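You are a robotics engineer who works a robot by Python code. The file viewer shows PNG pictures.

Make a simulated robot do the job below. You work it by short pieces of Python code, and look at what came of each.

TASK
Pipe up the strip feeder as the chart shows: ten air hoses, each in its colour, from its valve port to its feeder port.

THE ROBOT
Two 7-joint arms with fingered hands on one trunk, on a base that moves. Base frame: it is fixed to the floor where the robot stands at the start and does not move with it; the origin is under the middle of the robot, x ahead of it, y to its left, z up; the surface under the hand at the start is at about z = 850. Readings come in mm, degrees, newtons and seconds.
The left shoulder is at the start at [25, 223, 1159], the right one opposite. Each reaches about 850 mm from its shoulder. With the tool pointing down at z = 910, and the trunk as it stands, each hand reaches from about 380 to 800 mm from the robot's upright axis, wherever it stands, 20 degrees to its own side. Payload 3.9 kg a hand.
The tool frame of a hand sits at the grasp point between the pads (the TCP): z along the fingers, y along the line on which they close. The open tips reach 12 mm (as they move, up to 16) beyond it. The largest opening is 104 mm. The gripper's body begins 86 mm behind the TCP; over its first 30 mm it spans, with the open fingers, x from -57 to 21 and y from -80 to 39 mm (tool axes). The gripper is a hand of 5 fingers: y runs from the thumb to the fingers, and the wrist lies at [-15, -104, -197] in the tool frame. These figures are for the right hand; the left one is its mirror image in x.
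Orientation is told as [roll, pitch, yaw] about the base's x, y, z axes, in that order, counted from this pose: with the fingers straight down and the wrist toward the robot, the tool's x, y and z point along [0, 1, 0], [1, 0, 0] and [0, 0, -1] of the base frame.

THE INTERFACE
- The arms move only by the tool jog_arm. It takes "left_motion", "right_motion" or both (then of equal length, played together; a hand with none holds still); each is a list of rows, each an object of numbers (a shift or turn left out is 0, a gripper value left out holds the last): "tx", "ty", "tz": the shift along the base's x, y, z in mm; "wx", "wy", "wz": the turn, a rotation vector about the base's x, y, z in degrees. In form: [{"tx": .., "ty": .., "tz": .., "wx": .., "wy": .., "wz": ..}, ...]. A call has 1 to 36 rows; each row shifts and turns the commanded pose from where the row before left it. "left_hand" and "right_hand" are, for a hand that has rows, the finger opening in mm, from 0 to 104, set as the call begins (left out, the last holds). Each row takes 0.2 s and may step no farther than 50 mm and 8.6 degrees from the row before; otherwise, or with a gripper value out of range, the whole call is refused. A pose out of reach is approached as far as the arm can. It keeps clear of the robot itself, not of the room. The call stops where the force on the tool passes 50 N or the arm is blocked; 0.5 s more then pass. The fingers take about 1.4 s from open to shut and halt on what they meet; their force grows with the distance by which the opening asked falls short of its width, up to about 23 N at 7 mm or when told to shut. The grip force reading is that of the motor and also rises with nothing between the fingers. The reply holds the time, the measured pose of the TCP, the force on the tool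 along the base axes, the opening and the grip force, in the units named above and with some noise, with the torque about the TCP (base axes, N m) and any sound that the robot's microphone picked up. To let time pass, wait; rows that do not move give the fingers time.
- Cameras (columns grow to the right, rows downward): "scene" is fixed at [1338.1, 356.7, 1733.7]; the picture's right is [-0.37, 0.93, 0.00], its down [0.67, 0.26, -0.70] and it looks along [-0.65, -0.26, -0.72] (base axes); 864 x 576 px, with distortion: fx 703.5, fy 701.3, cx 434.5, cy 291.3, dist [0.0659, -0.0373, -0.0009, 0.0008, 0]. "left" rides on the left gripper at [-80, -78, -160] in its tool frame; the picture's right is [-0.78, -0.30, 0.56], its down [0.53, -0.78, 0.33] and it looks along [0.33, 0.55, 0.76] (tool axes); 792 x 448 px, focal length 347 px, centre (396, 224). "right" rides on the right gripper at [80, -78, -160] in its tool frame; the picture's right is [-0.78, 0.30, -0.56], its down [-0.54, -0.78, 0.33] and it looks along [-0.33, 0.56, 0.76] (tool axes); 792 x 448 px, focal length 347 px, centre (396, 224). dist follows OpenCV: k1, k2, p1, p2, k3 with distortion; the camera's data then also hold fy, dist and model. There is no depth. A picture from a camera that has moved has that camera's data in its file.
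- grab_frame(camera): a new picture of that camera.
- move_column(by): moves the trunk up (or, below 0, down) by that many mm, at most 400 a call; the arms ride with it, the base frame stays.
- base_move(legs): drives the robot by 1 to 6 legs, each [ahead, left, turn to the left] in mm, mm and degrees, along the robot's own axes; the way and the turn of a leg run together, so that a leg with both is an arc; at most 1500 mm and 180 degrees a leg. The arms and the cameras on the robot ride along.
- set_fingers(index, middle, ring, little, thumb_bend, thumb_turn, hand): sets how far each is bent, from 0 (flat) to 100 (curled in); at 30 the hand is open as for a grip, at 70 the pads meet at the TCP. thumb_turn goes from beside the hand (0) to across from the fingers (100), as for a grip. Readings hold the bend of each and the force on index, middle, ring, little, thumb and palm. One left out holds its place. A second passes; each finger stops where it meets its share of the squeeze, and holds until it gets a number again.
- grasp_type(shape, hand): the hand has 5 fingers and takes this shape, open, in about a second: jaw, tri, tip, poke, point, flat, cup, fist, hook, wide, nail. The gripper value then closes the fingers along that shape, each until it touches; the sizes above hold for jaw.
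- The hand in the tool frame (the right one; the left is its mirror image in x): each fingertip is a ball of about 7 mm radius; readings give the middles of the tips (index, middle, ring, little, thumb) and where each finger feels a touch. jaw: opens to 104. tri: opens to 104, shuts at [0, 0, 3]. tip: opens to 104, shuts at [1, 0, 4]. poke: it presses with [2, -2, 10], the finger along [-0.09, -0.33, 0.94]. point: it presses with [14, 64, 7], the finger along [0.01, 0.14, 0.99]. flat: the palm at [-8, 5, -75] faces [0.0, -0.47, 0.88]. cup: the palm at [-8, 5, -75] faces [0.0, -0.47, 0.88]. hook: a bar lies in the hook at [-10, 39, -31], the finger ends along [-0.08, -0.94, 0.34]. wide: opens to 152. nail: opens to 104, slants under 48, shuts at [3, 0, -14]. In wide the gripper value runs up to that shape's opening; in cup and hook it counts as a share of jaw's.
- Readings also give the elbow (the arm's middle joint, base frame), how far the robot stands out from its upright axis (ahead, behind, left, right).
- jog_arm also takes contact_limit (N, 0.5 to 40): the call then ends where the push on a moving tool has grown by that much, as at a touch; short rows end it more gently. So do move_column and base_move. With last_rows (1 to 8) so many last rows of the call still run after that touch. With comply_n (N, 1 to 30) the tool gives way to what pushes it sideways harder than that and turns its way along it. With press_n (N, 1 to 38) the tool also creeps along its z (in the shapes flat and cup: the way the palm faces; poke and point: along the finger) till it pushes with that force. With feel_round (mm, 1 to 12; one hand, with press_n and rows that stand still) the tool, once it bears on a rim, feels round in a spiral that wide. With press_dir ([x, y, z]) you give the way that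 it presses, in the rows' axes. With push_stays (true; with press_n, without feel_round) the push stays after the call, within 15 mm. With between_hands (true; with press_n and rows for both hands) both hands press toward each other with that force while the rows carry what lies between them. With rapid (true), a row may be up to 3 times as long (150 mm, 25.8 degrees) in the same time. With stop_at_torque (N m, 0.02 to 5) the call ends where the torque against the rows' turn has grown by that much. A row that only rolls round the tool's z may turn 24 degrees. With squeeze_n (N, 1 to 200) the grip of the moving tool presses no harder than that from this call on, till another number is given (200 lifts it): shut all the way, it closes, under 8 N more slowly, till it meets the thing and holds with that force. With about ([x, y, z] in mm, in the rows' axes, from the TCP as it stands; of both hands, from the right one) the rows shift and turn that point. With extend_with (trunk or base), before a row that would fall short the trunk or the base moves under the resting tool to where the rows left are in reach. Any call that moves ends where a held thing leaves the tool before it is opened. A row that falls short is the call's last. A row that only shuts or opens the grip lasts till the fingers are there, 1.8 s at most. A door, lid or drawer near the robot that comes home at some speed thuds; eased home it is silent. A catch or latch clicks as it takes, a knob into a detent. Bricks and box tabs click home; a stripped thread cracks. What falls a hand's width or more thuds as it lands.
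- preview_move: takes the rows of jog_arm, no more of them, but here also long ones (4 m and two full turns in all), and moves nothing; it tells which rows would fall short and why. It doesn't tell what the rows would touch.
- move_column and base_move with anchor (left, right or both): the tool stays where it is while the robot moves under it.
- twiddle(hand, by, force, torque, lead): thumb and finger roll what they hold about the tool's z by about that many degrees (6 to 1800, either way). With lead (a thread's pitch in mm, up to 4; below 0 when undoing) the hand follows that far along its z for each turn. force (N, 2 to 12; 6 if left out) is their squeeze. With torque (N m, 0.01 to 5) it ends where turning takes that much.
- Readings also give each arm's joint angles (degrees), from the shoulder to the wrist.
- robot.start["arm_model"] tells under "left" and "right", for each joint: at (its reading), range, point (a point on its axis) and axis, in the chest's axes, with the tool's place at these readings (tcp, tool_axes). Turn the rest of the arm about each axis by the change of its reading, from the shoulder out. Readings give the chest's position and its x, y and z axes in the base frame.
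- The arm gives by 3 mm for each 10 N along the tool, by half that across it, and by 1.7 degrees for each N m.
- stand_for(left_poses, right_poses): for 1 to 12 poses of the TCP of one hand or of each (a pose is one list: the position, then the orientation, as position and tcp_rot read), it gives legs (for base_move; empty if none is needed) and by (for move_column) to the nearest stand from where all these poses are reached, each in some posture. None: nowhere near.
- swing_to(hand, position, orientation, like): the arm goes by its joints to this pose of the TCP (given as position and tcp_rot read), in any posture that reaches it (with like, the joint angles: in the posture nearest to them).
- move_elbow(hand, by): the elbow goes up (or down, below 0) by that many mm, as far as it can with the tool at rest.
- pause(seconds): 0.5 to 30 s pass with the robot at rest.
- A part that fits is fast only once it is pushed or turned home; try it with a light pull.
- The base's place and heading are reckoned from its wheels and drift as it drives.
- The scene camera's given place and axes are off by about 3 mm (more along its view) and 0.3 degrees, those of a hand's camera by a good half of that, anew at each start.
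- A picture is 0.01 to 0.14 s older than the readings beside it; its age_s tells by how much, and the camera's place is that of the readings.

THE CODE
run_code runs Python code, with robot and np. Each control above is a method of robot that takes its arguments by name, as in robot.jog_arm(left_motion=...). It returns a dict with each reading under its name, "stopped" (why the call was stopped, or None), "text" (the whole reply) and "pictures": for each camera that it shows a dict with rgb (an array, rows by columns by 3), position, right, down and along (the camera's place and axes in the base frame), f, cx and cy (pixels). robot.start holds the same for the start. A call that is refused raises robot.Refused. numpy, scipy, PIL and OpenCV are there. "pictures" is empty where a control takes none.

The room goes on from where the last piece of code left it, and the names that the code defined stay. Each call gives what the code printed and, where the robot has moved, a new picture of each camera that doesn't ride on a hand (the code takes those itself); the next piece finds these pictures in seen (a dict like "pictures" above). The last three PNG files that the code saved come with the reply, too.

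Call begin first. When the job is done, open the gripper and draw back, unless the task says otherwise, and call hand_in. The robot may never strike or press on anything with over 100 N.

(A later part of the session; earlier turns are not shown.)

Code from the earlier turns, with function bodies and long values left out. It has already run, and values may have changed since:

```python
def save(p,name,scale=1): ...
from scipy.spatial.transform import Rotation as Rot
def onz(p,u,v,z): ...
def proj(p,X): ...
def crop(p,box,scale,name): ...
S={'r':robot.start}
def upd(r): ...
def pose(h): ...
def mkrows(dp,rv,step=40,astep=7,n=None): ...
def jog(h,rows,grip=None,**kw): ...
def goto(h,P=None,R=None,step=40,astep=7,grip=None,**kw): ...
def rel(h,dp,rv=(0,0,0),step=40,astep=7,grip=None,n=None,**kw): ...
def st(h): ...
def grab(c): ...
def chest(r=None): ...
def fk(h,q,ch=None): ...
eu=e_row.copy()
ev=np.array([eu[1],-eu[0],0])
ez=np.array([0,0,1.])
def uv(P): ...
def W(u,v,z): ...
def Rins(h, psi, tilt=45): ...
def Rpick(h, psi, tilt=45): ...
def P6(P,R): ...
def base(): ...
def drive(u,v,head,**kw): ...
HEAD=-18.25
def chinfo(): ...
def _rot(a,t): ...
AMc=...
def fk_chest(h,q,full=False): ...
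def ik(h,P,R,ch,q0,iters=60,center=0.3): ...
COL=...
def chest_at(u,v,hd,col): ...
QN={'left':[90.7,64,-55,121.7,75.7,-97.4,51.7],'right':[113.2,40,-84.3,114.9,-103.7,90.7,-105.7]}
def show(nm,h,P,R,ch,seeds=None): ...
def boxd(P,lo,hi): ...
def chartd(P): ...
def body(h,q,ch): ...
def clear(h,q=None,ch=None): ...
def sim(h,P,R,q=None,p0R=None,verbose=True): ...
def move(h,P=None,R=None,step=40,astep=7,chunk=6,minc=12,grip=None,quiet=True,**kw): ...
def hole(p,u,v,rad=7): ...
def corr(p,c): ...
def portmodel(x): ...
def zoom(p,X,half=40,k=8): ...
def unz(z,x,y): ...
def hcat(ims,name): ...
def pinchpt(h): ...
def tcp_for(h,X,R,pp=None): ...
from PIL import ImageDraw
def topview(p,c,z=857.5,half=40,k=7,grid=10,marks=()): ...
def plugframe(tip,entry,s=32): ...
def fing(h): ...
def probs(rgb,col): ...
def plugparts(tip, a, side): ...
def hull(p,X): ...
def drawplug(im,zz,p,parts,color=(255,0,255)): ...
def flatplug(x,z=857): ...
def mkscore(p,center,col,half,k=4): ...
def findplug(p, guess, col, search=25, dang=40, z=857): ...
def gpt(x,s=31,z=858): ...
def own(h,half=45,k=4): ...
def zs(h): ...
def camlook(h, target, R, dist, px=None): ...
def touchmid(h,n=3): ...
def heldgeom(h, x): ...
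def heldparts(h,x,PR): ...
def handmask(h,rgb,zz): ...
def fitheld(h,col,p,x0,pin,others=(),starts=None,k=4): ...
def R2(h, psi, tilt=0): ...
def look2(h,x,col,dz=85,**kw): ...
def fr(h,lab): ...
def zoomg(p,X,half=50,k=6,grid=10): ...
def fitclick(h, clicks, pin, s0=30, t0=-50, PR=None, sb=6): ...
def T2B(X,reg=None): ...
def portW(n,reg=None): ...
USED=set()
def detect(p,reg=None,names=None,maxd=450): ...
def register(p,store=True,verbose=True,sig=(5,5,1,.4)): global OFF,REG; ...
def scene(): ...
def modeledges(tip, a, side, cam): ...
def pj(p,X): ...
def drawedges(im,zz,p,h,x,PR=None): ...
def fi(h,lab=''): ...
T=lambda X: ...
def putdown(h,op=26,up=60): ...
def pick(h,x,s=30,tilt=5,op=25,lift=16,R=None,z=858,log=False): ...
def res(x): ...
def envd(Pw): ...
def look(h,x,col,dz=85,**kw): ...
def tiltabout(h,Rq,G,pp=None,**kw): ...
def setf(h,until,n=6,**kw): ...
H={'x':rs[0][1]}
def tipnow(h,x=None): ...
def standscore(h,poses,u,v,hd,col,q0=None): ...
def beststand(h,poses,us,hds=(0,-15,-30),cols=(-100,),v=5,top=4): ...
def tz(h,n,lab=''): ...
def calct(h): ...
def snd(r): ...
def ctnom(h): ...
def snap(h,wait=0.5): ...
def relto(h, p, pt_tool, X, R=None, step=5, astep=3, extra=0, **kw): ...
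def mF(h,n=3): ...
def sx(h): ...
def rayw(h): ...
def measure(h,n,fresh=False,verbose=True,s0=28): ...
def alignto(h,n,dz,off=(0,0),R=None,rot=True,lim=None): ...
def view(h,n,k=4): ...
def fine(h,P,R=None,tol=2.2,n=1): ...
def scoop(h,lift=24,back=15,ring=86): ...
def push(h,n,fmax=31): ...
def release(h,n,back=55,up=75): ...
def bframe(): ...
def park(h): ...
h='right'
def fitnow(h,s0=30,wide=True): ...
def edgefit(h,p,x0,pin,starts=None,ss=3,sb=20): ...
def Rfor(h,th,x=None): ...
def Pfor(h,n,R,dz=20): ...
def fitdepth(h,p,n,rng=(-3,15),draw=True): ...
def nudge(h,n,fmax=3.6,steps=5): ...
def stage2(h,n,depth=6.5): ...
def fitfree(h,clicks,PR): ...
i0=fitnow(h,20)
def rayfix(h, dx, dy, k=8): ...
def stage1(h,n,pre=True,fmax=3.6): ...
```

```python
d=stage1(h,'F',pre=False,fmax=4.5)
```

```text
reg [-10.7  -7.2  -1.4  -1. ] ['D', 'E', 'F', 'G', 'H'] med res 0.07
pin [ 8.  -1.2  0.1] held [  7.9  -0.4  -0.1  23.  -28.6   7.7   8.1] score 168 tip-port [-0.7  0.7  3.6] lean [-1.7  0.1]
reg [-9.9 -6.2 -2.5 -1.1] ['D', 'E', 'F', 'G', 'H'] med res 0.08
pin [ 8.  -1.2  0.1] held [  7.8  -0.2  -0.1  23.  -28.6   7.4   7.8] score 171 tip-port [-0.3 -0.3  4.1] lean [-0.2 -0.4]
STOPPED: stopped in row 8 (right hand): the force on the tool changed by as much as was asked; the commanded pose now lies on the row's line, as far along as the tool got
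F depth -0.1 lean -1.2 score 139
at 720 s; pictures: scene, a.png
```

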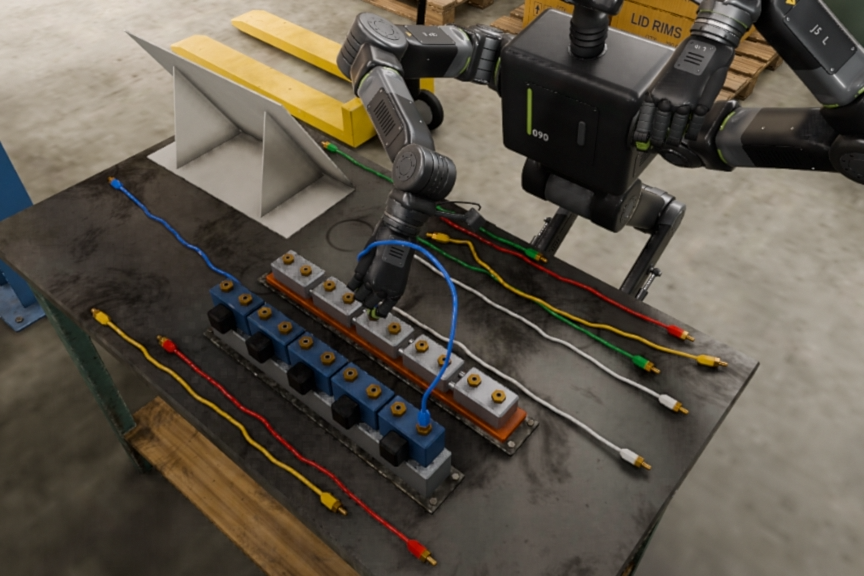

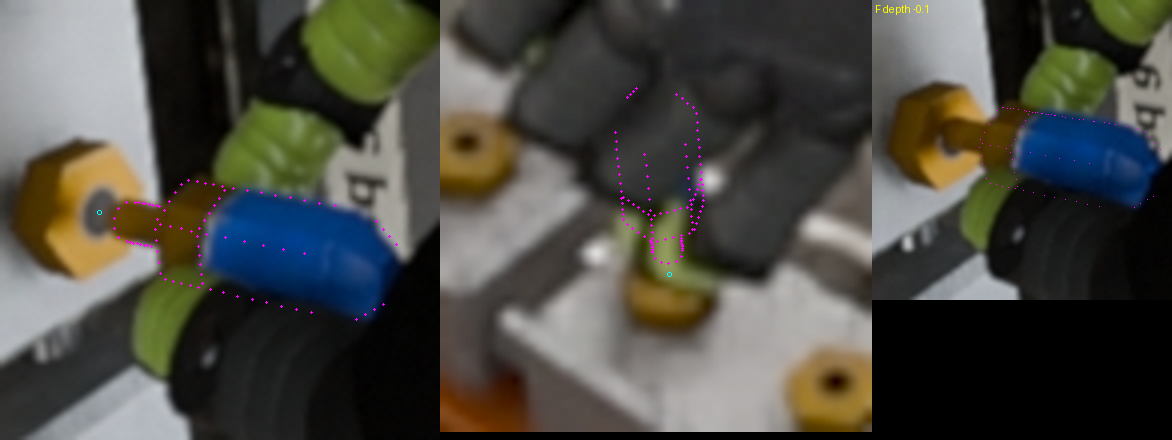

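```python
e,au,sc=measure(h,'F'); print(mF(h)-H['F0'])
p=H['p']; im,zz=zoomg(p,portW('F')+[0,0,6],28,12); drawedges(im,zz,p,h,H['x']); d_=ImageDraw.Draw(im)
for rr in (3,4.3):
    c=[(proj(p,portW('F')+rr*np.array([np.cos(t),np.sin(t),0]))[0]-np.array(zz[:2])+.5)*12 for t in np.linspace(0,2*np.pi,25)]; d_.line([tuple(a) for a in c],fill=(0,255,255))
im.save('a.png')
P,R=p['tool']; tip,a,_=heldgeom(h,H['x']); X=P+R@(tip-a*2); w=X-p['position']; w/=np.linalg.norm(w); Y=X+w*((portW('F')[2]+2-X[2])/w[2]); print('tip if touching',uv(Y-portW('F')),'ray',uv(w)*10)
```

```text
reg [-8.5 -8.3 -1.5 -1.1] ['D', 'E', 'F', 'G', 'H'] med res 0.09
pin [ 8.  -1.2  0.1] held [  7.9  -0.3  -0.1  22.4 -28.7   7.7   8.1] score 163 tip-port [ 0.9  1.  -1.3] lean [ 0.1 -0.2]
[-0.4  0.2  2.1]
tip if touching [ 1.6 -0.2  2. ] ray [-3.8  6.5 -6.6]
at 721 s; pictures: scene, a.png
```

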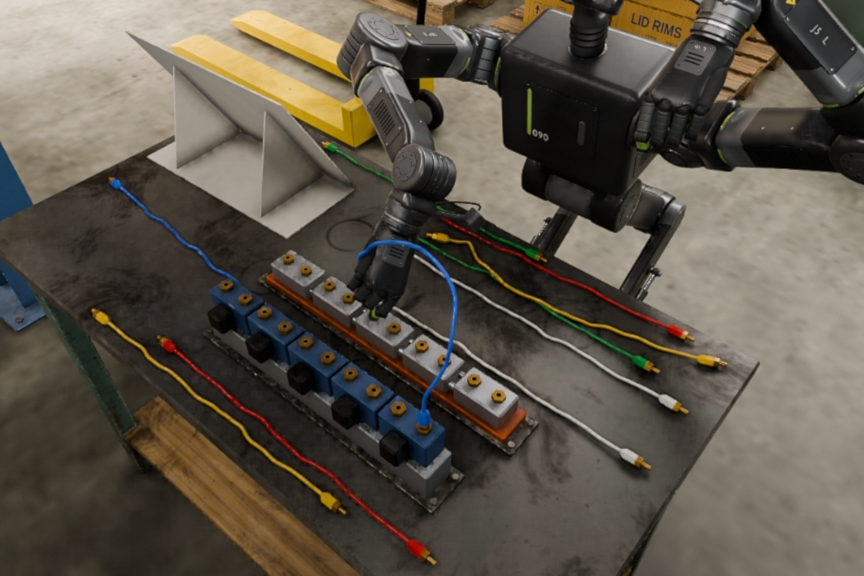

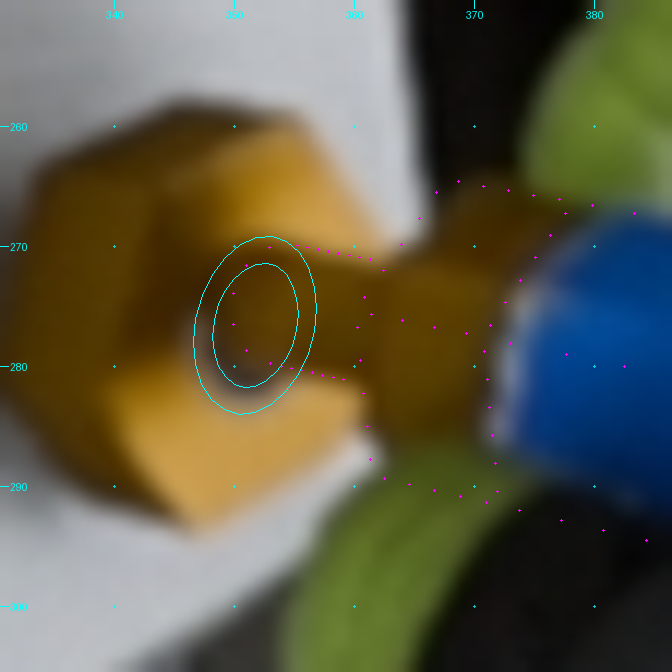

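```python
def tipoff(h,n):
    p=H['p']; P,R=p['tool']; tip,a,_=heldgeom(h,H['x']); X=P+R@(tip-a*2); w=X-p['position']; w/=np.linalg.norm(w); Y=X+w*((portW(n)[2]+1.7-X[2])/w[2])
    wh=w.copy(); wh[2]=0; wh/=np.linalg.norm(wh); return (Y-portW(n))*[1,1,0],wh
def pressto(h,f=2.6,maxd=9):
    dn=0
    while dn<maxd:
        r=jog(h,mkrows((0,0,-1.5),(0,0,0),n=1)+[{}]*3); dn+=1.5; F=np.array(r[h+'_mean force'])-H['F0']
        if F[2]>f or r['stopped']: break
    return dn,F
def search(h,n,tries=6):
    pat=[(0,0),(1.4,0),(-1.4,0),(2.8,0),(-2.8,0),(0,1),(0,-1)]
    for k in range(tries):
        e,wh=tipoff(h,n); l=np.cross(ez,wh); d=-e+wh*pat[k][0]+l*pat[k][1]
        if np.linalg.norm(d)>6: d*=6/np.linalg.norm(d)
        jog(h,mkrows((0,0,4),(0,0,0),n=1)+[{}]+mkrows(d,(0,0,0),n=1)+[{}]*2+mkrows((0,0,-2),(0,0,0),n=1))
        dn,F=pressto(h); p=snap(h); register(p,verbose=False); dep,im=fitdepth(h,p,n); print(' try',k,'moved',uv(d),'down',dn,F)
        if dep>2.2: return dep,im
        measure(h,n,verbose=False)
    return dep,im
d,i0=search(h,'F',4)
if d>2.2: d,i1=nudge(h,'F',4.5); hcat([i0,i1],'a.png')
else: i0.save('a.png')
```

```text
F depth 4.1 lean -0.7 score 133
 try 0 moved [-1.4 -0.1  0. ] down 7.5 [ 1.1 -0.5  3.7]
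  nudge [ 0.7 -0.3  5. ] 9.3 8.8
F depth 4.8 lean -1.3 score 134
at 729 s; pictures: scene, a.png
```

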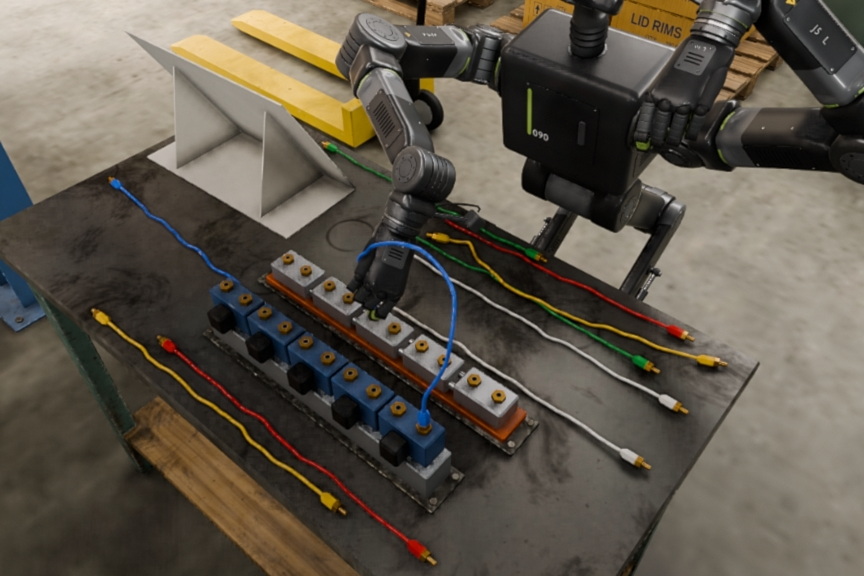

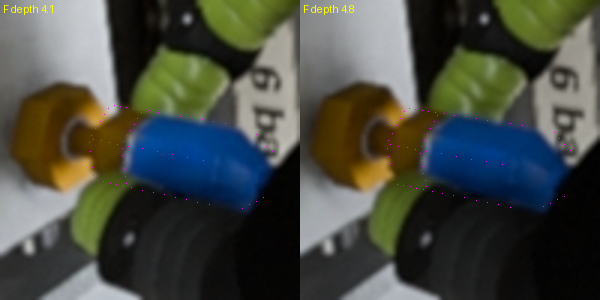

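```python
import inspect
h='right'
d,im=nudge(h,'F',fmax=7,steps=3)
q=scene(); i2=zoom(q,portW('F')+[0,0,30],50,6)[0]
p=snap(h); save(p,'b.png')
hcat([im,i2],'a.png'); print(S['r']['right_position'],S['r']['right_fingertips'],S['r']['right_touch'])
```

```text
nudge [ 1.3 -0.   4.8] 9.5 8.7
  nudge [-0.6  0.5  6.1] 8.7 9.8
  nudge [-0.1 -0.2  7.9] 9.2 9.8
F depth 8.2 lean -0.3 score 146
[674.3, -18.9, 932.7] [[7.3, 10.6, 1.1], [-7.8, -1.8, -59.1], [-23.8, -15.0, -53.2], [-33.8, -12.9, -59.7], [6.9, -11.3, 2.8]] [[7.3, 7.1, 1.3], None, None, None, [6.6, -6.6, 2.1]]
at 734 s; pictures: scene, b.png, a.png
```

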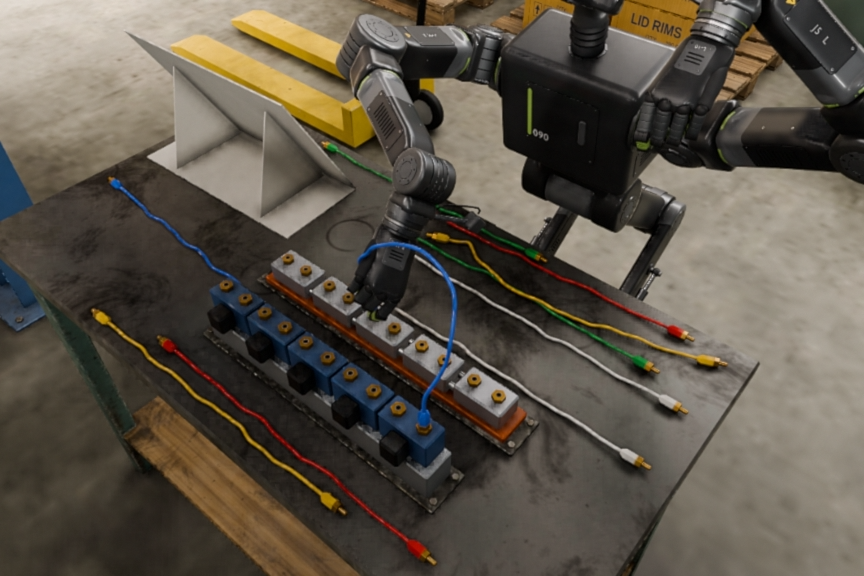

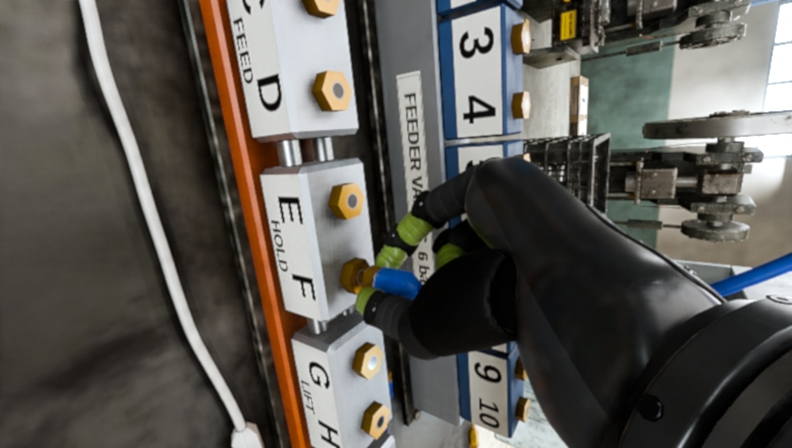

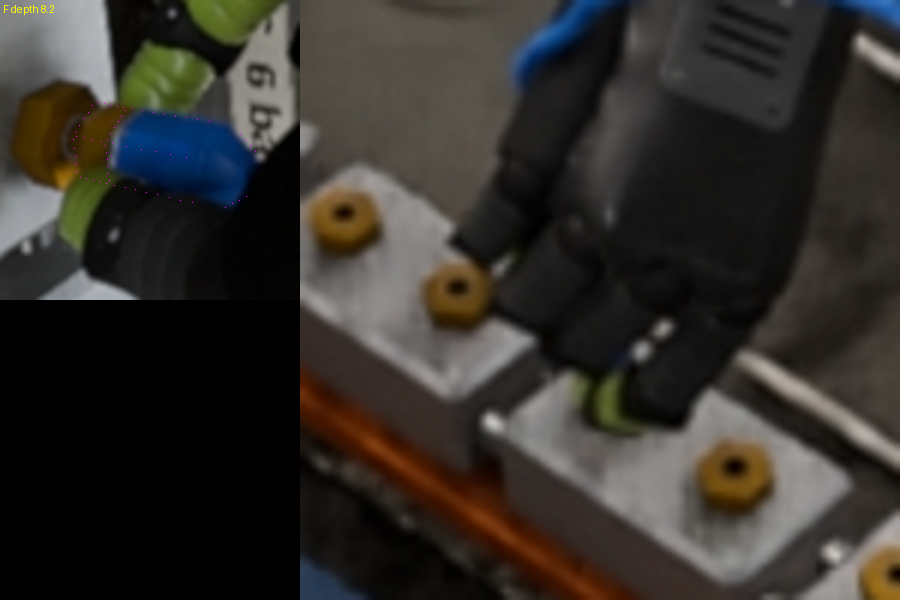

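```python
def loosen(h,to=77):
    b=S['r'][h+'_bend']
    if b[2]>to+3:
        setf(h,lambda f:f[2][2]>-22,n=3,ring=to,little=to)
    r=S['r']; print('loosened',r[h+'_bend'],r[h+'_fingertips'][2],r[h+'_finger forces'])
loosen(h)
print(mF(h)-H['F0'])
d,im=stage2(h,'F',8.2)
q=scene(); i2=zoom(q,portW('F')+[0,0,30],50,6)[0]
hcat([im,i2],'a.png'); print(mF(h))
```

```text
loosened [70.0, 100.0, 82.0, 84.0, 67.0, 97.0] [-24.5, -10.8, -24.9] [9.3, 0.0, 0.1, 0.0, 8.8, 0.1]
[ 0.  -0.4  6.2]
F depth 6.9 lean 2.2 score 205
pinch error [-0.1  0.3 -1.6]
 [57.0, 100.0, 77.0, 77.0, 53.0, 98.0] idx [ 5.9 23.8  3.6] mid [ -7.4  -1.5 -59. ] th [  3.8 -31.4   3.1] ff [0.1, 0.0, 0.0, 0.0, 0.0, 0.0] None None
[-0.1 -0.1  0. ]
at 745 s; pictures: scene, a.png
```

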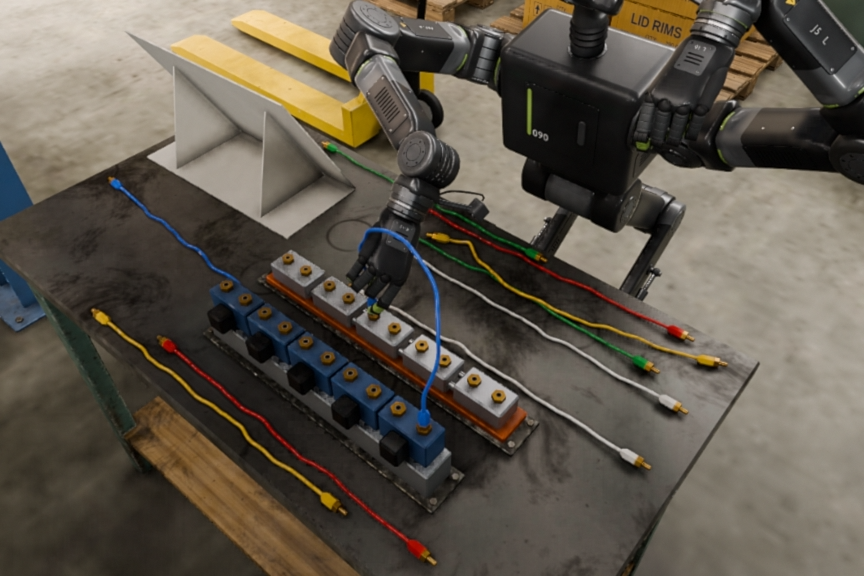

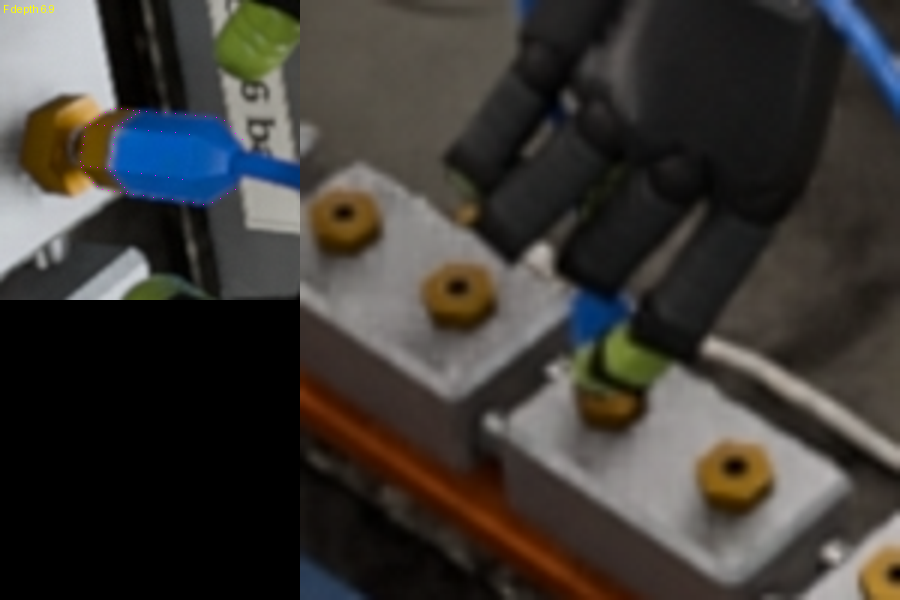

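```python
ok=push(h,'F')
p=snap(h); register(p,verbose=False); d,im=fitdepth(h,p,'F')
q=scene(); i2=zoom(q,portW('F')+[0,0,30],50,6)[0]
hcat([im,i2],'a.png'); print(ok,USED)
```

```text
closed [ 7.3 12.5  2.8] [ 3.4 -5.3  2.6] [10.8, 0.1, 0.0, 0.1, 13.7, 0.0]
STOPPED: stopped in row 5 (right hand): the held thing left the tool; the commanded pose is now the measured one
['heard: snap']
push 10/3 14/2 18/2 20/2 14/2 dz -11.6 True
F depth 13.9 lean 1.9 score 219
True {'F', '1'}
at 758 s; pictures: scene, a.png
```

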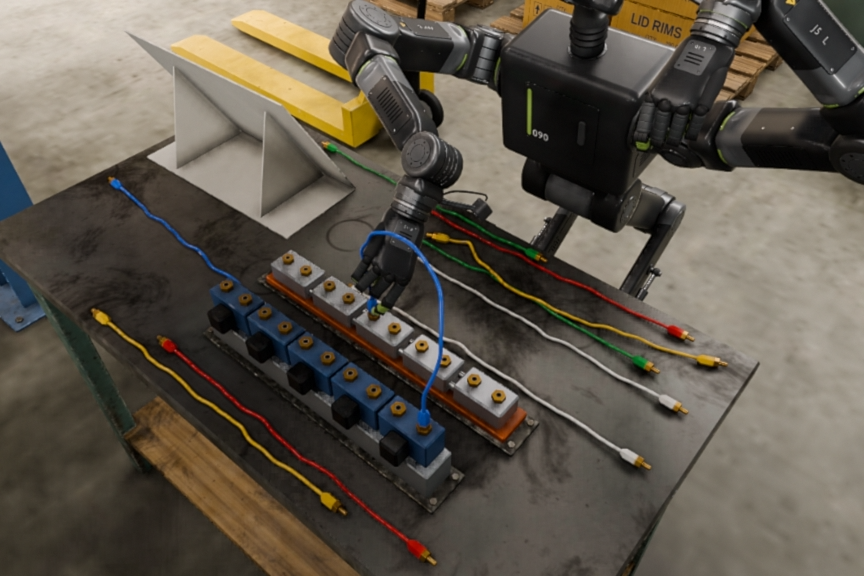

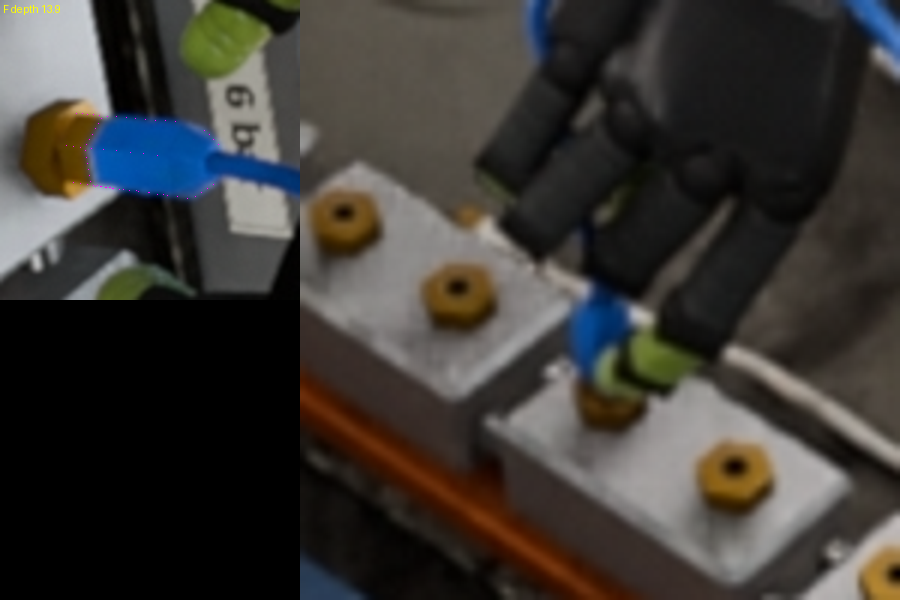

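```python
im=release(h,'F',back=65,up=20)
p=snap(h); save(p,'b.png'); st(h); print(mF(h))
```

```text
right t 765.5 pos [643.3, 61.5, 993.6] rot [-28.7, 0.2, 17.3] F [-0.2, -0.4, -0.3] T [0.02, 0.01, -0.02] w 39.8 gf 0.0 ff [0.0, 0.0, 0.0, 0.0, 0.0, 0.1] q [129.8, 2.0, -106.0, 80.7, -103.0, 69.4, -141.4]
[-0.1 -0.3  0. ]
at 766 s; pictures: scene, b.png
```

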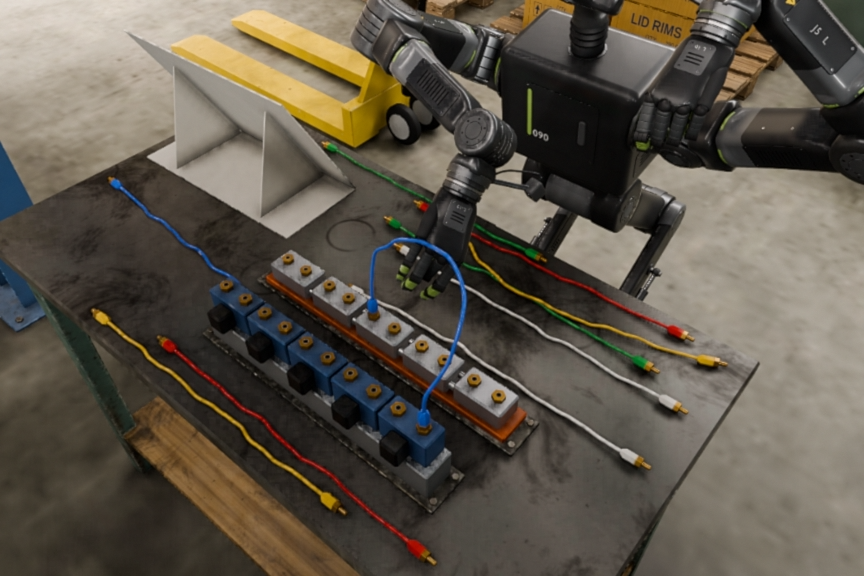

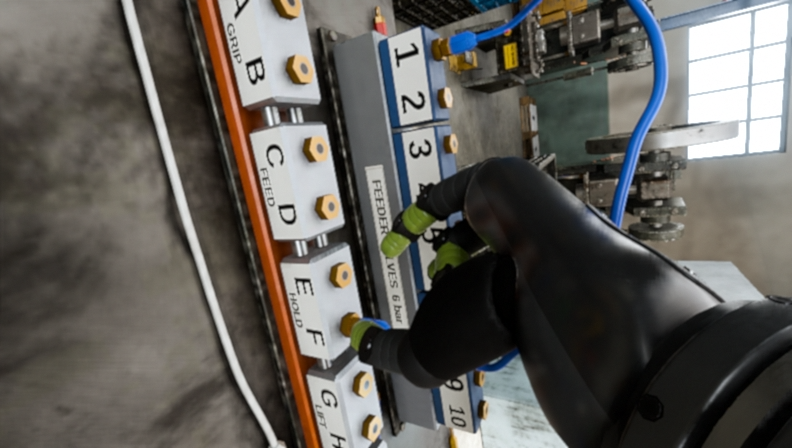

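```python
h='right'
P,R=pose(h); move(h,P-ev*60+[0,0,60],R)
p=snap(h); save(p,'b.png'); pA=p
upd(robot.grasp_type(shape='nail',hand=h))
park(h)
q=scene(); topview(q,(80,610),853,(650,350),1.0,grid=100).save('a.png')
```

```text
at 774 s; pictures: scene, b.png, a.png
```

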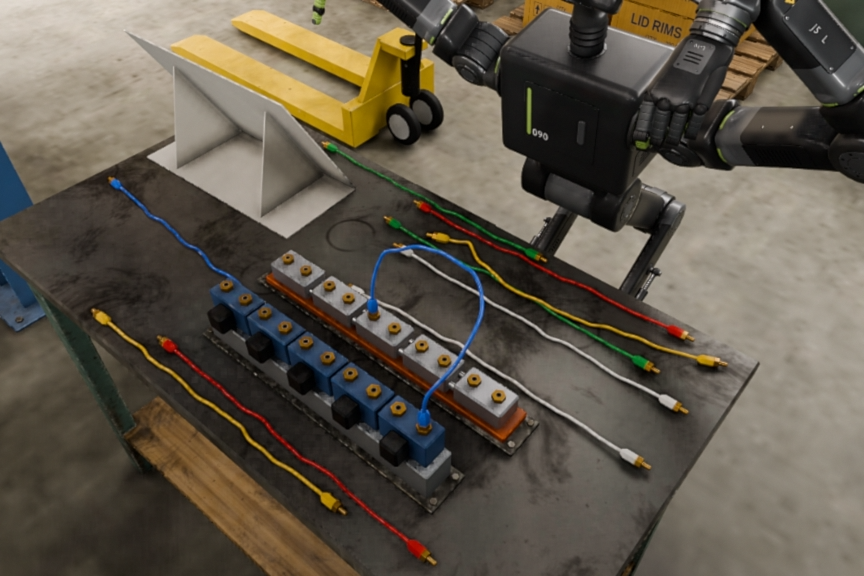

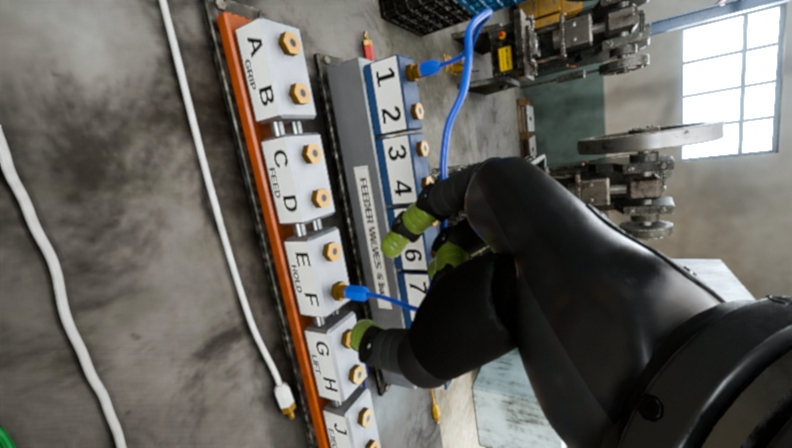

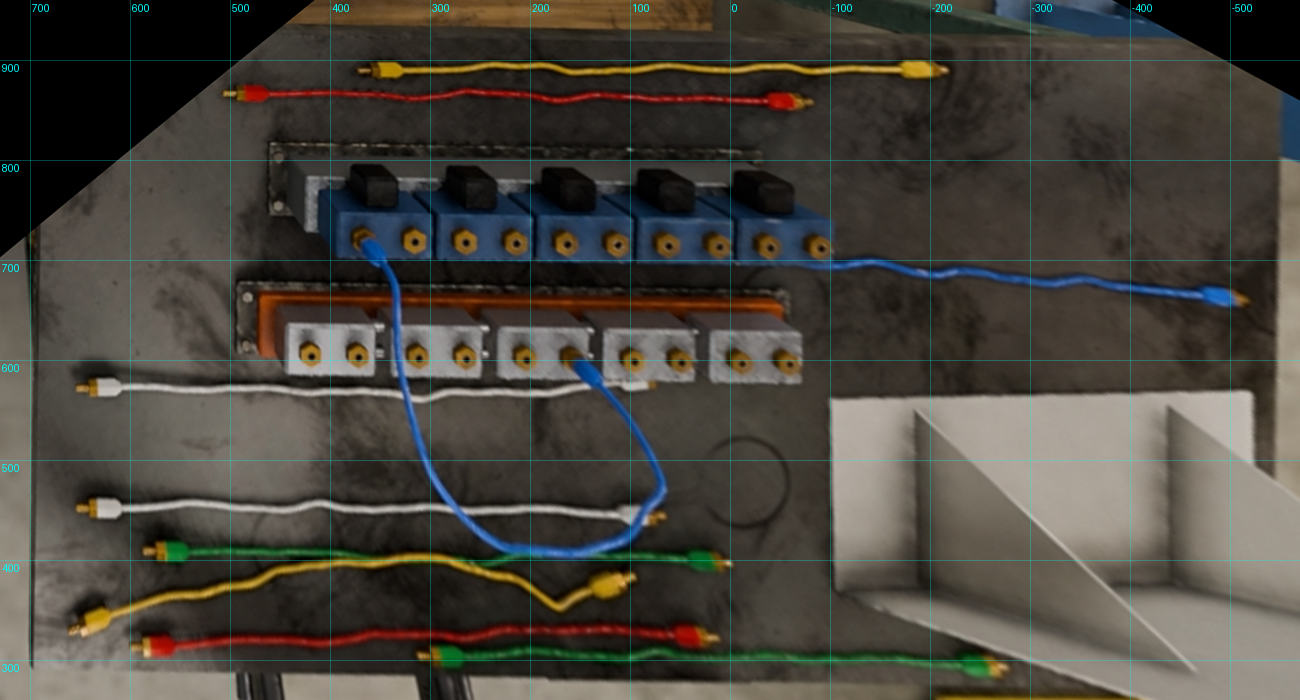

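```python
q=scene()
for nm,px,z in [('wheel',(403,143),0),('wheel2',(432,128),0),('frame',(350,148),30),('fork',(172,50),60),('pallet',(775,68),100),('pallet2',(740,98),100)]:
    print(nm,np.round(uv(onz(q,px,z)) if onz.__code__.co_argcount==3 else uv(onz(q,px[0],px[1],z))))
print(COL, QN, robot.start.get('stands out'))
h='left'
def pp_(h,x,s=30,R=None,z=858,tilt=5):
    R=R2(h,x[2],tilt) if R is None else R; return (gpt(x,s,z)-R@np.array([0,0,-14.]),R)
for nm,x in [('y2',(-201,904,-90)),('b2',(-100,700,-90))]:
    print(nm); P,R=pp_(h,x)
    beststand(h,[(P+[0,0,100],R),(P,R)],range(-300,101,50),hds=(-20,-35,-50,-65),cols=(-100,0),v=10,top=6)
```

```text
wheel [-987. -764.    0.]
wheel2 [-963. -933.    0.]
frame [-1105.  -561.    30.]
fork [-2313.  -579.    60.]
pallet [   52. -2176.   100.]
pallet2 [   33. -1829.   100.]
{0: (-13.9, 1160.8, 3.0), -50: (-0.8, 1108.8, 5.8), -100: (19.3, 1056.2, 9.7), -150: (42.9, 1000.2, 14.6), -200: (70.9, 941.4, 20.3), -275: (118, 850, 29.5)} {'left': [90.7, 64, -55, 121.7, 75.7, -97.4, 51.7], 'right': [113.2, 40, -84.3, 114.9, -103.7, 90.7, -105.7]} [534.0, 381.0, 587.0, 483.0]
y2
(np.float64(13.2), -100, -65, -100, array([ 75.,  79., -59.,  56.,  54., -68.,  43.]))
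(np.float64(12.8), -50, -65, -100, array([ 80.,  72., -60.,  50.,  49., -71.,  44.]))
(np.float64(1.2), 0, -65, -100, array([ 85.,  63., -60.,  42.,  45., -71.,  43.]))
(np.float64(-0.5), -150, -65, -100, array([ 68.,  86., -57.,  59.,  60., -64.,  42.]))
(np.float64(-12.5), -150, -65, 0, array([ 56.,  75., -63.,  45.,  60., -51.,  45.]))
(np.float64(-13.2), -100, -65, 0, array([ 61.,  67., -61.,  39.,  54., -55.,  45.]))
b2
(np.float64(-12.8), -300, -20, 0, array([ 63.,  60., -67.,  82.,  46., -60.,  48.]))
(np.float64(-12.8), -300, -35, 0, array([ 51.,  86., -67.,  95.,  49., -52.,  60.]))
(np.float64(-12.8), -250, -20, 0, array([ 66.,  55., -70.,  82.,  43., -64.,  53.]))
(np.float64(-12.8), -250, -35, 0, array([ 54.,  80., -66.,  96.,  46., -59.,  63.]))
(np.float64(-12.8), -250, -50, 0, array([ 49., 104., -78., 104.,  47., -45.,  79.]))
(np.float64(-12.8), -200, -20, 0, array([ 68.,  49., -73.,  81.,  41., -67.,  57.]))
at 776 s; pictures: none, as the robot has not moved
```

```python
h='left'
TIPP=np.array([-14,64,7.])
def Rpoint(h,th,t,side):
    R=Rpick(h,th,t); return Rot.from_rotvec(R[:,0]*np.radians(side)).as_matrix()@R
def handclear(h,P,R,pts):
    return min((round(envd(P+R@np.array(p))[0]-r),tuple(p)) for *p,r in pts)
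PT=[(-14,60,-25,9),(-14,55,-55,11),(10,25,-25,13),(30,20,-30,13),(45,15,-35,13),(-15,-35,-30,17),(-10,-50,-90,25),(17,-25,-105,42),(15,-65,-150,40),(-80,-78,-160,30)]
res=[]
for th in (-30,-15,0,15):
    for t in (15,30,45):
        for side in (-15,0,15,30):
            R=Rpoint(h,th,t,side); P=W(352,897,864)-R@TIPP
            c=handclear(h,P,R,PT)
            if c[0]<8: continue
            wr=uv(P+R@np.array([15,-104,-197.]))
            res.append((round(wr[1]),th,t,side,c,np.round(wr)))
res.sort(key=lambda r:r[0])
for r in res[:10]: print(r)
for r in res[:3]+res[5:7]:
    R=Rpoint(h,*r[1:4]); P=W(352,897,864)-R@TIPP
    print(r[1:4]); beststand(h,[(P+[0,0,100],R),(P,R),(P+eu*250,R)],range(300,601,100),hds=(-10,-25),cols=(-100,-150),v=10,top=2)
```

```text
(828, -30, 30, 30, (9, (17, -25, -105)), array([ 442.,  828., 1104.]))
(833, -15, 30, 15, (9, (17, -25, -105)), array([ 482.,  833., 1087.]))
(848, 15, 15, 30, (13, (-15, -35, -30)), array([ 384.,  848., 1123.]))
(858, 0, 15, 30, (22, (-10, -50, -90)), array([ 395.,  858., 1123.]))
(863, 0, 15, 15, (18, (-10, -50, -90)), array([ 461.,  863., 1104.]))
(866, -15, 30, 0, (22, (17, -25, -105)), array([ 534.,  866., 1055.]))
(869, -30, 30, 15, (25, (17, -25, -105)), array([ 494.,  869., 1087.]))
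(870, -15, 15, 30, (33, (-10, -50, -90)), array([ 404.,  870., 1123.]))
(872, 0, 15, 0, (28, (17, -25, -105)), array([ 520.,  872., 1069.]))
(874, -30, 45, 0, (22, (-15, -35, -30)), array([ 559.,  874., 1029.]))
(-30, 30, 30)
(np.float64(-151.5), 400, -25, -150, array([ 110.,   43.,  -54.,   21.,   74.,  -83., -123.]))
(np.float64(-166.0), 300, -25, -150, array([ 111.,   50.,  -50.,   19.,   69.,  -89., -132.]))
(-15, 30, 15)
(np.float64(-151.2), 400, -25, -150, array([ 108.,   45.,  -47.,   19.,   76.,  -86., -116.]))
(np.float64(-167.3), 400, -25, -100, array([ 101.,   40.,  -48.,    7.,   80.,  -76., -124.]))
(15, 15, 30)
(np.float64(-189.7), 300, -25, -150, array([114.,  46., -64.,  19.,  60., -90., -82.]))
(np.float64(-196.6), 300, -25, -100, array([103.,  46., -64.,  19.,  64., -84., -81.]))
(-15, 30, 0)
(np.float64(-214.7), 500, -25, -150, array([ 111.,   35.,  -44.,    3.,   84.,  -88., -123.]))
(np.float64(-227.0), 400, -25, -150, array([ 105.,   48.,  -39.,   19.,   83.,  -95., -121.]))
(-30, 30, 15)
(np.float64(-212.3), 400, -25, -150, array([ 109.,   46.,  -48.,   19.,   78.,  -94., -128.]))
(np.float64(-236.6), 400, -25, -100, array([  97.,   45.,  -49.,   19.,   83.,  -89., -130.]))
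at 776 s; pictures: none, as the robot has not moved
```

```python
h='left'
p_,r_,pts,axs=fk_chest(h,np.array([90,60,-60,0,60,-60,0.]),True); print(np.round(pts)); print(AMc[h]['rng'])
for tilt in (0,8):
  for th in (90,70):
    R=Rpoint(h,th,0,0); R=Rot.from_rotvec(np.cross(-ez,R[:,1])*np.radians(tilt)).as_matrix()@R
    P=W(-110,918,858)-R@TIPP; print(tilt,th,np.round(uv(P+R@np.array([15,-104,-197.]))))
    beststand(h,[(P+[0,0,80],R),(P,R),(P-ev*130,R)],range(-250,1,50),hds=(-25,-40),cols=(-100,-150),v=10,top=3)
for tilt in (0,12):
    R=R2(h,-90,5); R=Rot.from_rotvec(np.cross(-ez,R[:,1])*np.radians(tilt)).as_matrix()@R
    P=W(-171,904,858)-R@np.array([0,0,-14.]); print('pinch',tilt,np.round(uv(P+R@np.array([15,-104,-197.]))))
    beststand(h,[(P+[0,0,80],R),(P,R)],range(-250,1,50),hds=(-25,-40,-50),cols=(-100,-150,-200),v=10,top=3)
```

```text
[[ 39. 153.   1.]
 [ 39. 222.   1.]
 [ 88. 307.   1.]
 [218. 497.  11.]
 [251. 590.   1.]
 [354. 768.   1.]
 [368. 792. -46.]]
[[ -66.  170.]
 [ -23.  147.]
 [-147.  147.]
 [   2.  144.]
 [-164.  164.]
 [-115.  115.]
 [-172.  172.]]
0 90 [ -81.  750. 1062.]
(np.float64(0.6), -250, -25, -100, array([ 83.,  67., -66.,  93.,  56., -75.,  51.]))
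(np.float64(0.6), -250, -40, -100, array([ 69.,  94., -59., 103.,  62., -67.,  56.]))
(np.float64(0.6), -250, -40, -150, array([ 81.,  98., -57., 105.,  68., -75.,  51.]))
0 70 [ -25.  770. 1062.]
(np.float64(26.5), -150, -40, -100, array([ 72.,  85., -58.,  98.,  67., -64.,  37.]))
(np.float64(25.8), -200, -40, -100, array([ 67.,  92., -56.,  98.,  73., -58.,  31.]))
(np.float64(25.2), -100, -40, -100, array([ 77.,  77., -61.,  97.,  62., -69.,  41.]))
8 90 [ -81.  723. 1037.]
(np.float64(-21.9), -250, -25, -100, array([ 75.,  69., -62., 100.,  46., -70.,  58.]))
(np.float64(-21.9), -250, -25, -150, array([ 90.,  73., -64., 104.,  52., -76.,  56.]))
(np.float64(-21.9), -200, -25, -100, array([ 79.,  63., -66.,  99.,  43., -74.,  62.]))
8 70 [ -16.  745. 1037.]
(np.float64(3.2), -250, -40, -100, array([ 57., 104., -59., 102.,  74., -36.,  33.]))
(np.float64(3.2), -250, -40, -150, array([ 71., 109., -59., 104.,  82., -45.,  26.]))
(np.float64(3.2), -200, -40, -100, array([ 59.,  97., -56., 104.,  65., -44.,  41.]))
pinch 0 [-172.  800. 1042.]
(np.float64(-3.6), -100, -50, -150, array([ 99.,  57., -65.,  49.,  47., -77.,  38.]))
(np.float64(-9.1), -150, -50, -150, array([ 97.,  64., -64.,  54.,  50., -76.,  36.]))
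(np.float64(-11.9), -150, -50, -100, array([ 85.,  59., -62.,  47.,  48., -69.,  37.]))
pinch 12 [-172.  764. 1016.]
(np.float64(24.1), -150, -50, -100, array([ 77.,  65., -61.,  62.,  38., -63.,  52.]))
(np.float64(23.1), -100, -50, -100, array([ 81.,  58., -62.,  57.,  34., -65.,  53.]))
(np.float64(14.6), -50, -50, -100, array([ 84.,  49., -62.,  49.,  31., -65.,  53.]))
at 776 s; pictures: none, as the robot has not moved
```

```python
h='left'; b=base(); print(b, uv([b[0],b[1],0]))
best=[]
for th in (90,120,150,180):
    for pit in (0,20,40):
        for pos in [(650,150,1000),(700,50,1000),(600,200,1050)]:
            R=Rpoint(h,th,0,0); R=Rot.from_rotvec(np.cross(-ez,-R[:,1])*np.radians(pit)).as_matrix()@R
            P=W(*pos); cam=P+R@np.array([-80,-78,-160.]); al=R@np.array([.33,.55,.76]); t=np.array([b[0],b[1],200])-cam; t/=np.linalg.norm(t)
            ang=np.degrees(np.arccos(al@t))
            if ang<50:
                q_,e,w=sim(h,P,R,verbose=False); best.append((round(ang),round(e),w,th,pit,pos))
best.sort(key=lambda x:x[0]+x[1])
for x in best[:6]: print(x)
for th in (-60,-90,-120,-150,-180):
    R=Rpoint(h,th,0,0); print(th,np.round(uv(R@np.array([.33,.55,.76])),2))
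```

```text
[ 64.8 183.4 -18.1] [194.5   4.1   0. ]
(47, 45, (235, 'upper', 'table'), 90, 20, (650, 150, 1000))
(45, 62, (235, 'upper', 'table'), 90, 20, (600, 200, 1050))
(46, 86, (236, 'upper', 'table'), 90, 20, (700, 50, 1000))
(48, 87, (236, 'upper', 'table'), 120, 20, (650, 150, 1000))
(41, 105, (215, 'palm', 'table'), 90, 40, (650, 150, 1000))
(37, 115, (220, 'palm', 'table'), 120, 40, (650, 150, 1000))
-60 [-0.6 -0.3 -0.8]
-90 [-0.3 -0.6 -0.8]
-120 [-0.  -0.6 -0.8]
-150 [ 0.3 -0.6 -0.8]
-180 [ 0.6 -0.3 -0.8]
at 776 s; pictures: none, as the robot has not moved
```

```python
h='left'
R=Rpoint(h,-20,0,0); P=W(680,200,1050); q_,e,w=sim(h,P,R)
if e<8 and w[0]>60:
    move(h,P,R); p=snap(h); save(p,'b.png'); pb=p
    topview(p,(195,50),200,(600,500),0.7,grid=100).save('a.png')
```

```text
sim err 73 marg 0 (217, 'wrist', 'press') [  60.  116.  -31.   96.  148. -115. -100.]
at 776 s; pictures: none, as the robot has not moved
```

```python
best=[]
for th in (-30,-10,10,30):
    for pit in (0,15,30):
        for pos in [(500,300,1050),(600,350,1050),(450,350,1100),(550,250,950)]:
            R=Rpoint(h,th,-pit,0)
            P=W(*pos); cam=P+R@np.array([-80,-78,-160.]); al=R@np.array([.33,.55,.76]); t=W(300,200,200)-cam; t/=np.linalg.norm(t)
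            ang=np.degrees(np.arccos(al@t))
            if ang<40:
                q_,e,w=sim(h,P,R,verbose=False); best.append((round(ang),round(e),w,th,pit,pos))
best.sort(key=lambda x:x[0]+5*x[1])
for x in best[:6]: print(x)
```

```text
(16, 0, (155, 'palm', 'table'), -30, 15, (550, 250, 950))
(16, 0, (155, 'palm', 'table'), -10, 15, (550, 250, 950))
(16, 0, (140, 'palm', 'table'), -10, 30, (550, 250, 950))
(16, 0, (140, 'palm', 'table'), 10, 30, (550, 250, 950))
(19, 0, (178, 'elbow', 'table'), -10, 30, (500, 300, 1050))
(19, 0, (155, 'palm', 'table'), 10, 15, (550, 250, 950))
at 776 s; pictures: none, as the robot has not moved
```

```python
R=Rpoint(h,-10,-15,0); P=W(550,230,980); q_,e,w=sim(h,P,R)
if e<8 and w[0]>60:
    move(h,P,R); p=snap(h); save(p,'b.png'); pb=p
    topview(p,(195,50),200,(600,500),0.6,grid=100).save('a.png')
```

```text
sim err 0 marg 7 (185, 'palm', 'table') [ 103.   95.  -69.  119.  144. -108.  -54.]
at 784 s; pictures: scene, b.png, a.png
```

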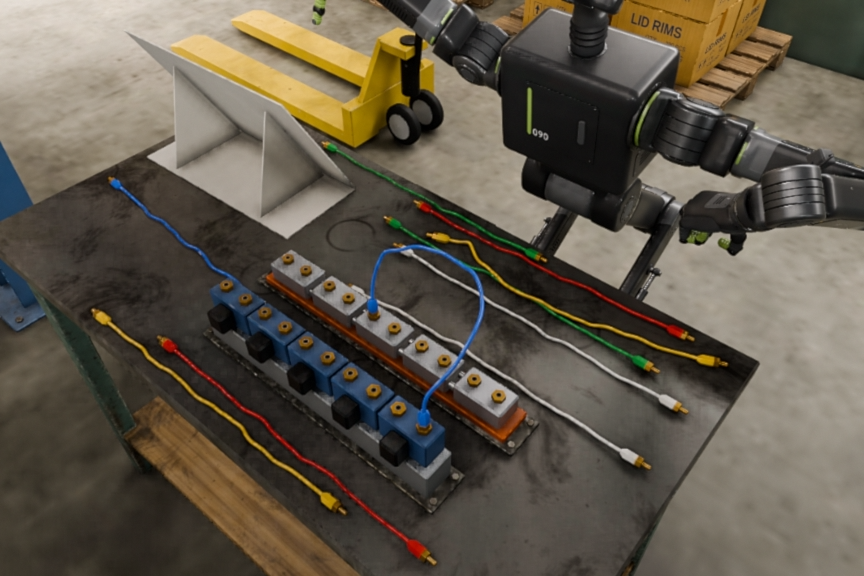

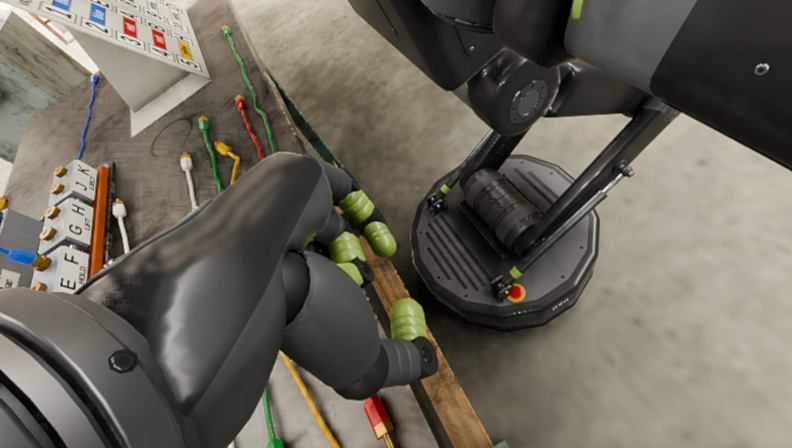

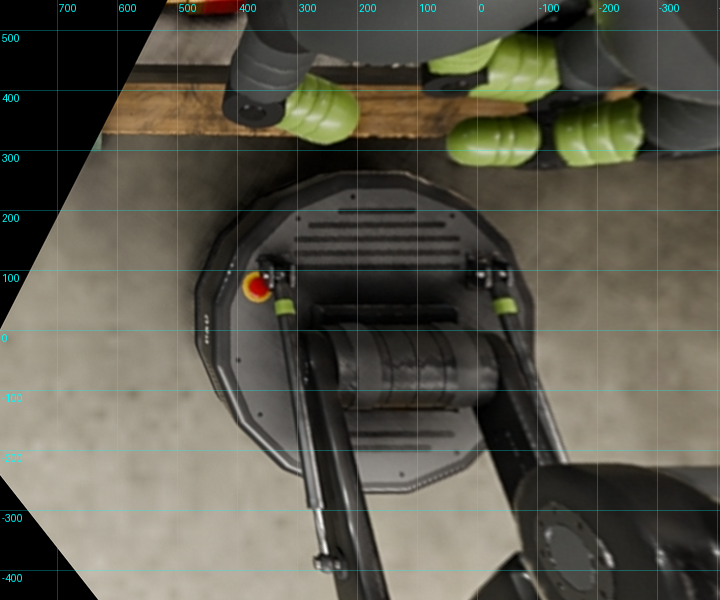

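```python
def drivechk(u,v,hd,col=None,order='turn'):
    b=base(); u0,v0=uv([b[0],b[1],0])[:2]; hd0=b[2]-HEAD; c0,C0=chest(); Rb0=Rot.from_euler('z',b[2],degrees=True).as_matrix(); o0=np.array([b[0],b[1],0])
    path=[(u0,v0,hd0+(hd-hd0)*t) for t in np.linspace(0,1,8)]+[(u0+(u-u0)*t,v0+(v-v0)*t,hd) for t in np.linspace(0,1,10)] if order=='turn' else [(u0+(u-u0)*t,v0+(v-v0)*t,hd0) for t in np.linspace(0,1,10)]+[(u,v,hd0+(hd-hd0)*t) for t in np.linspace(0,1,8)]
    w=(999,)
    for hh in ('left','right'):
        B=body(hh,S['r'][hh+'_joint angles'],(c0,C0))+[('tcp',pose(hh)[0],22)]
        for uu,vv,a in path:
            Rb=Rot.from_euler('z',HEAD+a,degrees=True).as_matrix()
            for n,P,r in B:
                X=W(uu,vv,0)+Rb@Rb0.T@(P-o0); e=envd(X); w=min(w,(round(e[0]-r),hh,n,e[1]))
    return w
def go(u,v,hd,minc=25,**kw):
    w1,w2=drivechk(u,v,hd,order='turn'),drivechk(u,v,hd,order='move'); print('drive clearance',w1,w2)
    if max(w1[0],w2[0])<minc: raise RuntimeError('drive unsafe')
    b=base(); u0,v0=uv([b[0],b[1],0])[:2]
    if w1[0]>w2[0]: drive(u0,v0,HEAD+hd,**kw)
    return drive(u,v,HEAD+hd,**kw)
PP=np.array([0,0,-14.])
def hp(h,u,v,z,th,t): R=Rpick(h,th,t); return (W(u,v,z)-R@PP,R)
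h='left'
poses=[hp(h,-171,904,950,90,0),hp(h,-171,904,858,90,5),hp(h,-130,890,1100,90,-30),hp(h,-60,850,1350,90,-55),hp(h,-40,750,1480,90,-65),hp(h,-30,510,1480,90,-65)]
beststand(h,poses,(-150,-100,-50,0),hds=(-55,-70,-85),cols=(-100,-50),v=22,top=5)
poses=[hp(h,-30,510,1480,90,-65),hp(h,520,510,1420,90,-65),hp(h,330,510,1150,90,-45),hp(h,150,510,950,90,-20),hp(h,90,510,858,90,5)]
beststand(h,poses,(-100,0,100,200),hds=(0,-20,-40),cols=(-100,-50),v=10,top=5)
```

```text
(np.float64(9.1), 0, -85, -50, array([  65.,  138.,   19.,   85.,  104., -104.,   91.]))
(np.float64(-1.5), -100, -70, -50, array([  63.,  132.,   21.,   80.,  112., -101.,   84.]))
(np.float64(-2.4), -50, -85, -50, array([  68.,  141.,   19.,   79.,  106., -108.,   85.]))
(np.float64(-21.7), -50, -55, -50, array([ 162.,   64.,  -61.,   87.,   82., -115.,   96.]))
(np.float64(-36.2), -150, -70, -50, array([  65.,  135.,   19.,   73.,  113., -105.,   77.]))
(np.float64(12.2), 200, -20, -50, array([  96.,   21., -102.,  103.,   52.,  -92.,  104.]))
(np.float64(4.8), 200, -20, -100, array([ 111.,   21., -105.,  109.,   63.,  -92.,  107.]))
(np.float64(0.5), 100, -20, -50, array([ 92.,  40., -98., 119.,  47., -94.,  99.]))
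(np.float64(-14.6), 200, 0, -50, array([ 92.,  -3., -97.,  85.,  49., -87.,  89.]))
(np.float64(-84.3), 200, 0, -100, array([107.,  -2., -99.,  90.,  60., -87.,  93.]))
at 784 s; pictures: none, as the robot has not moved
```

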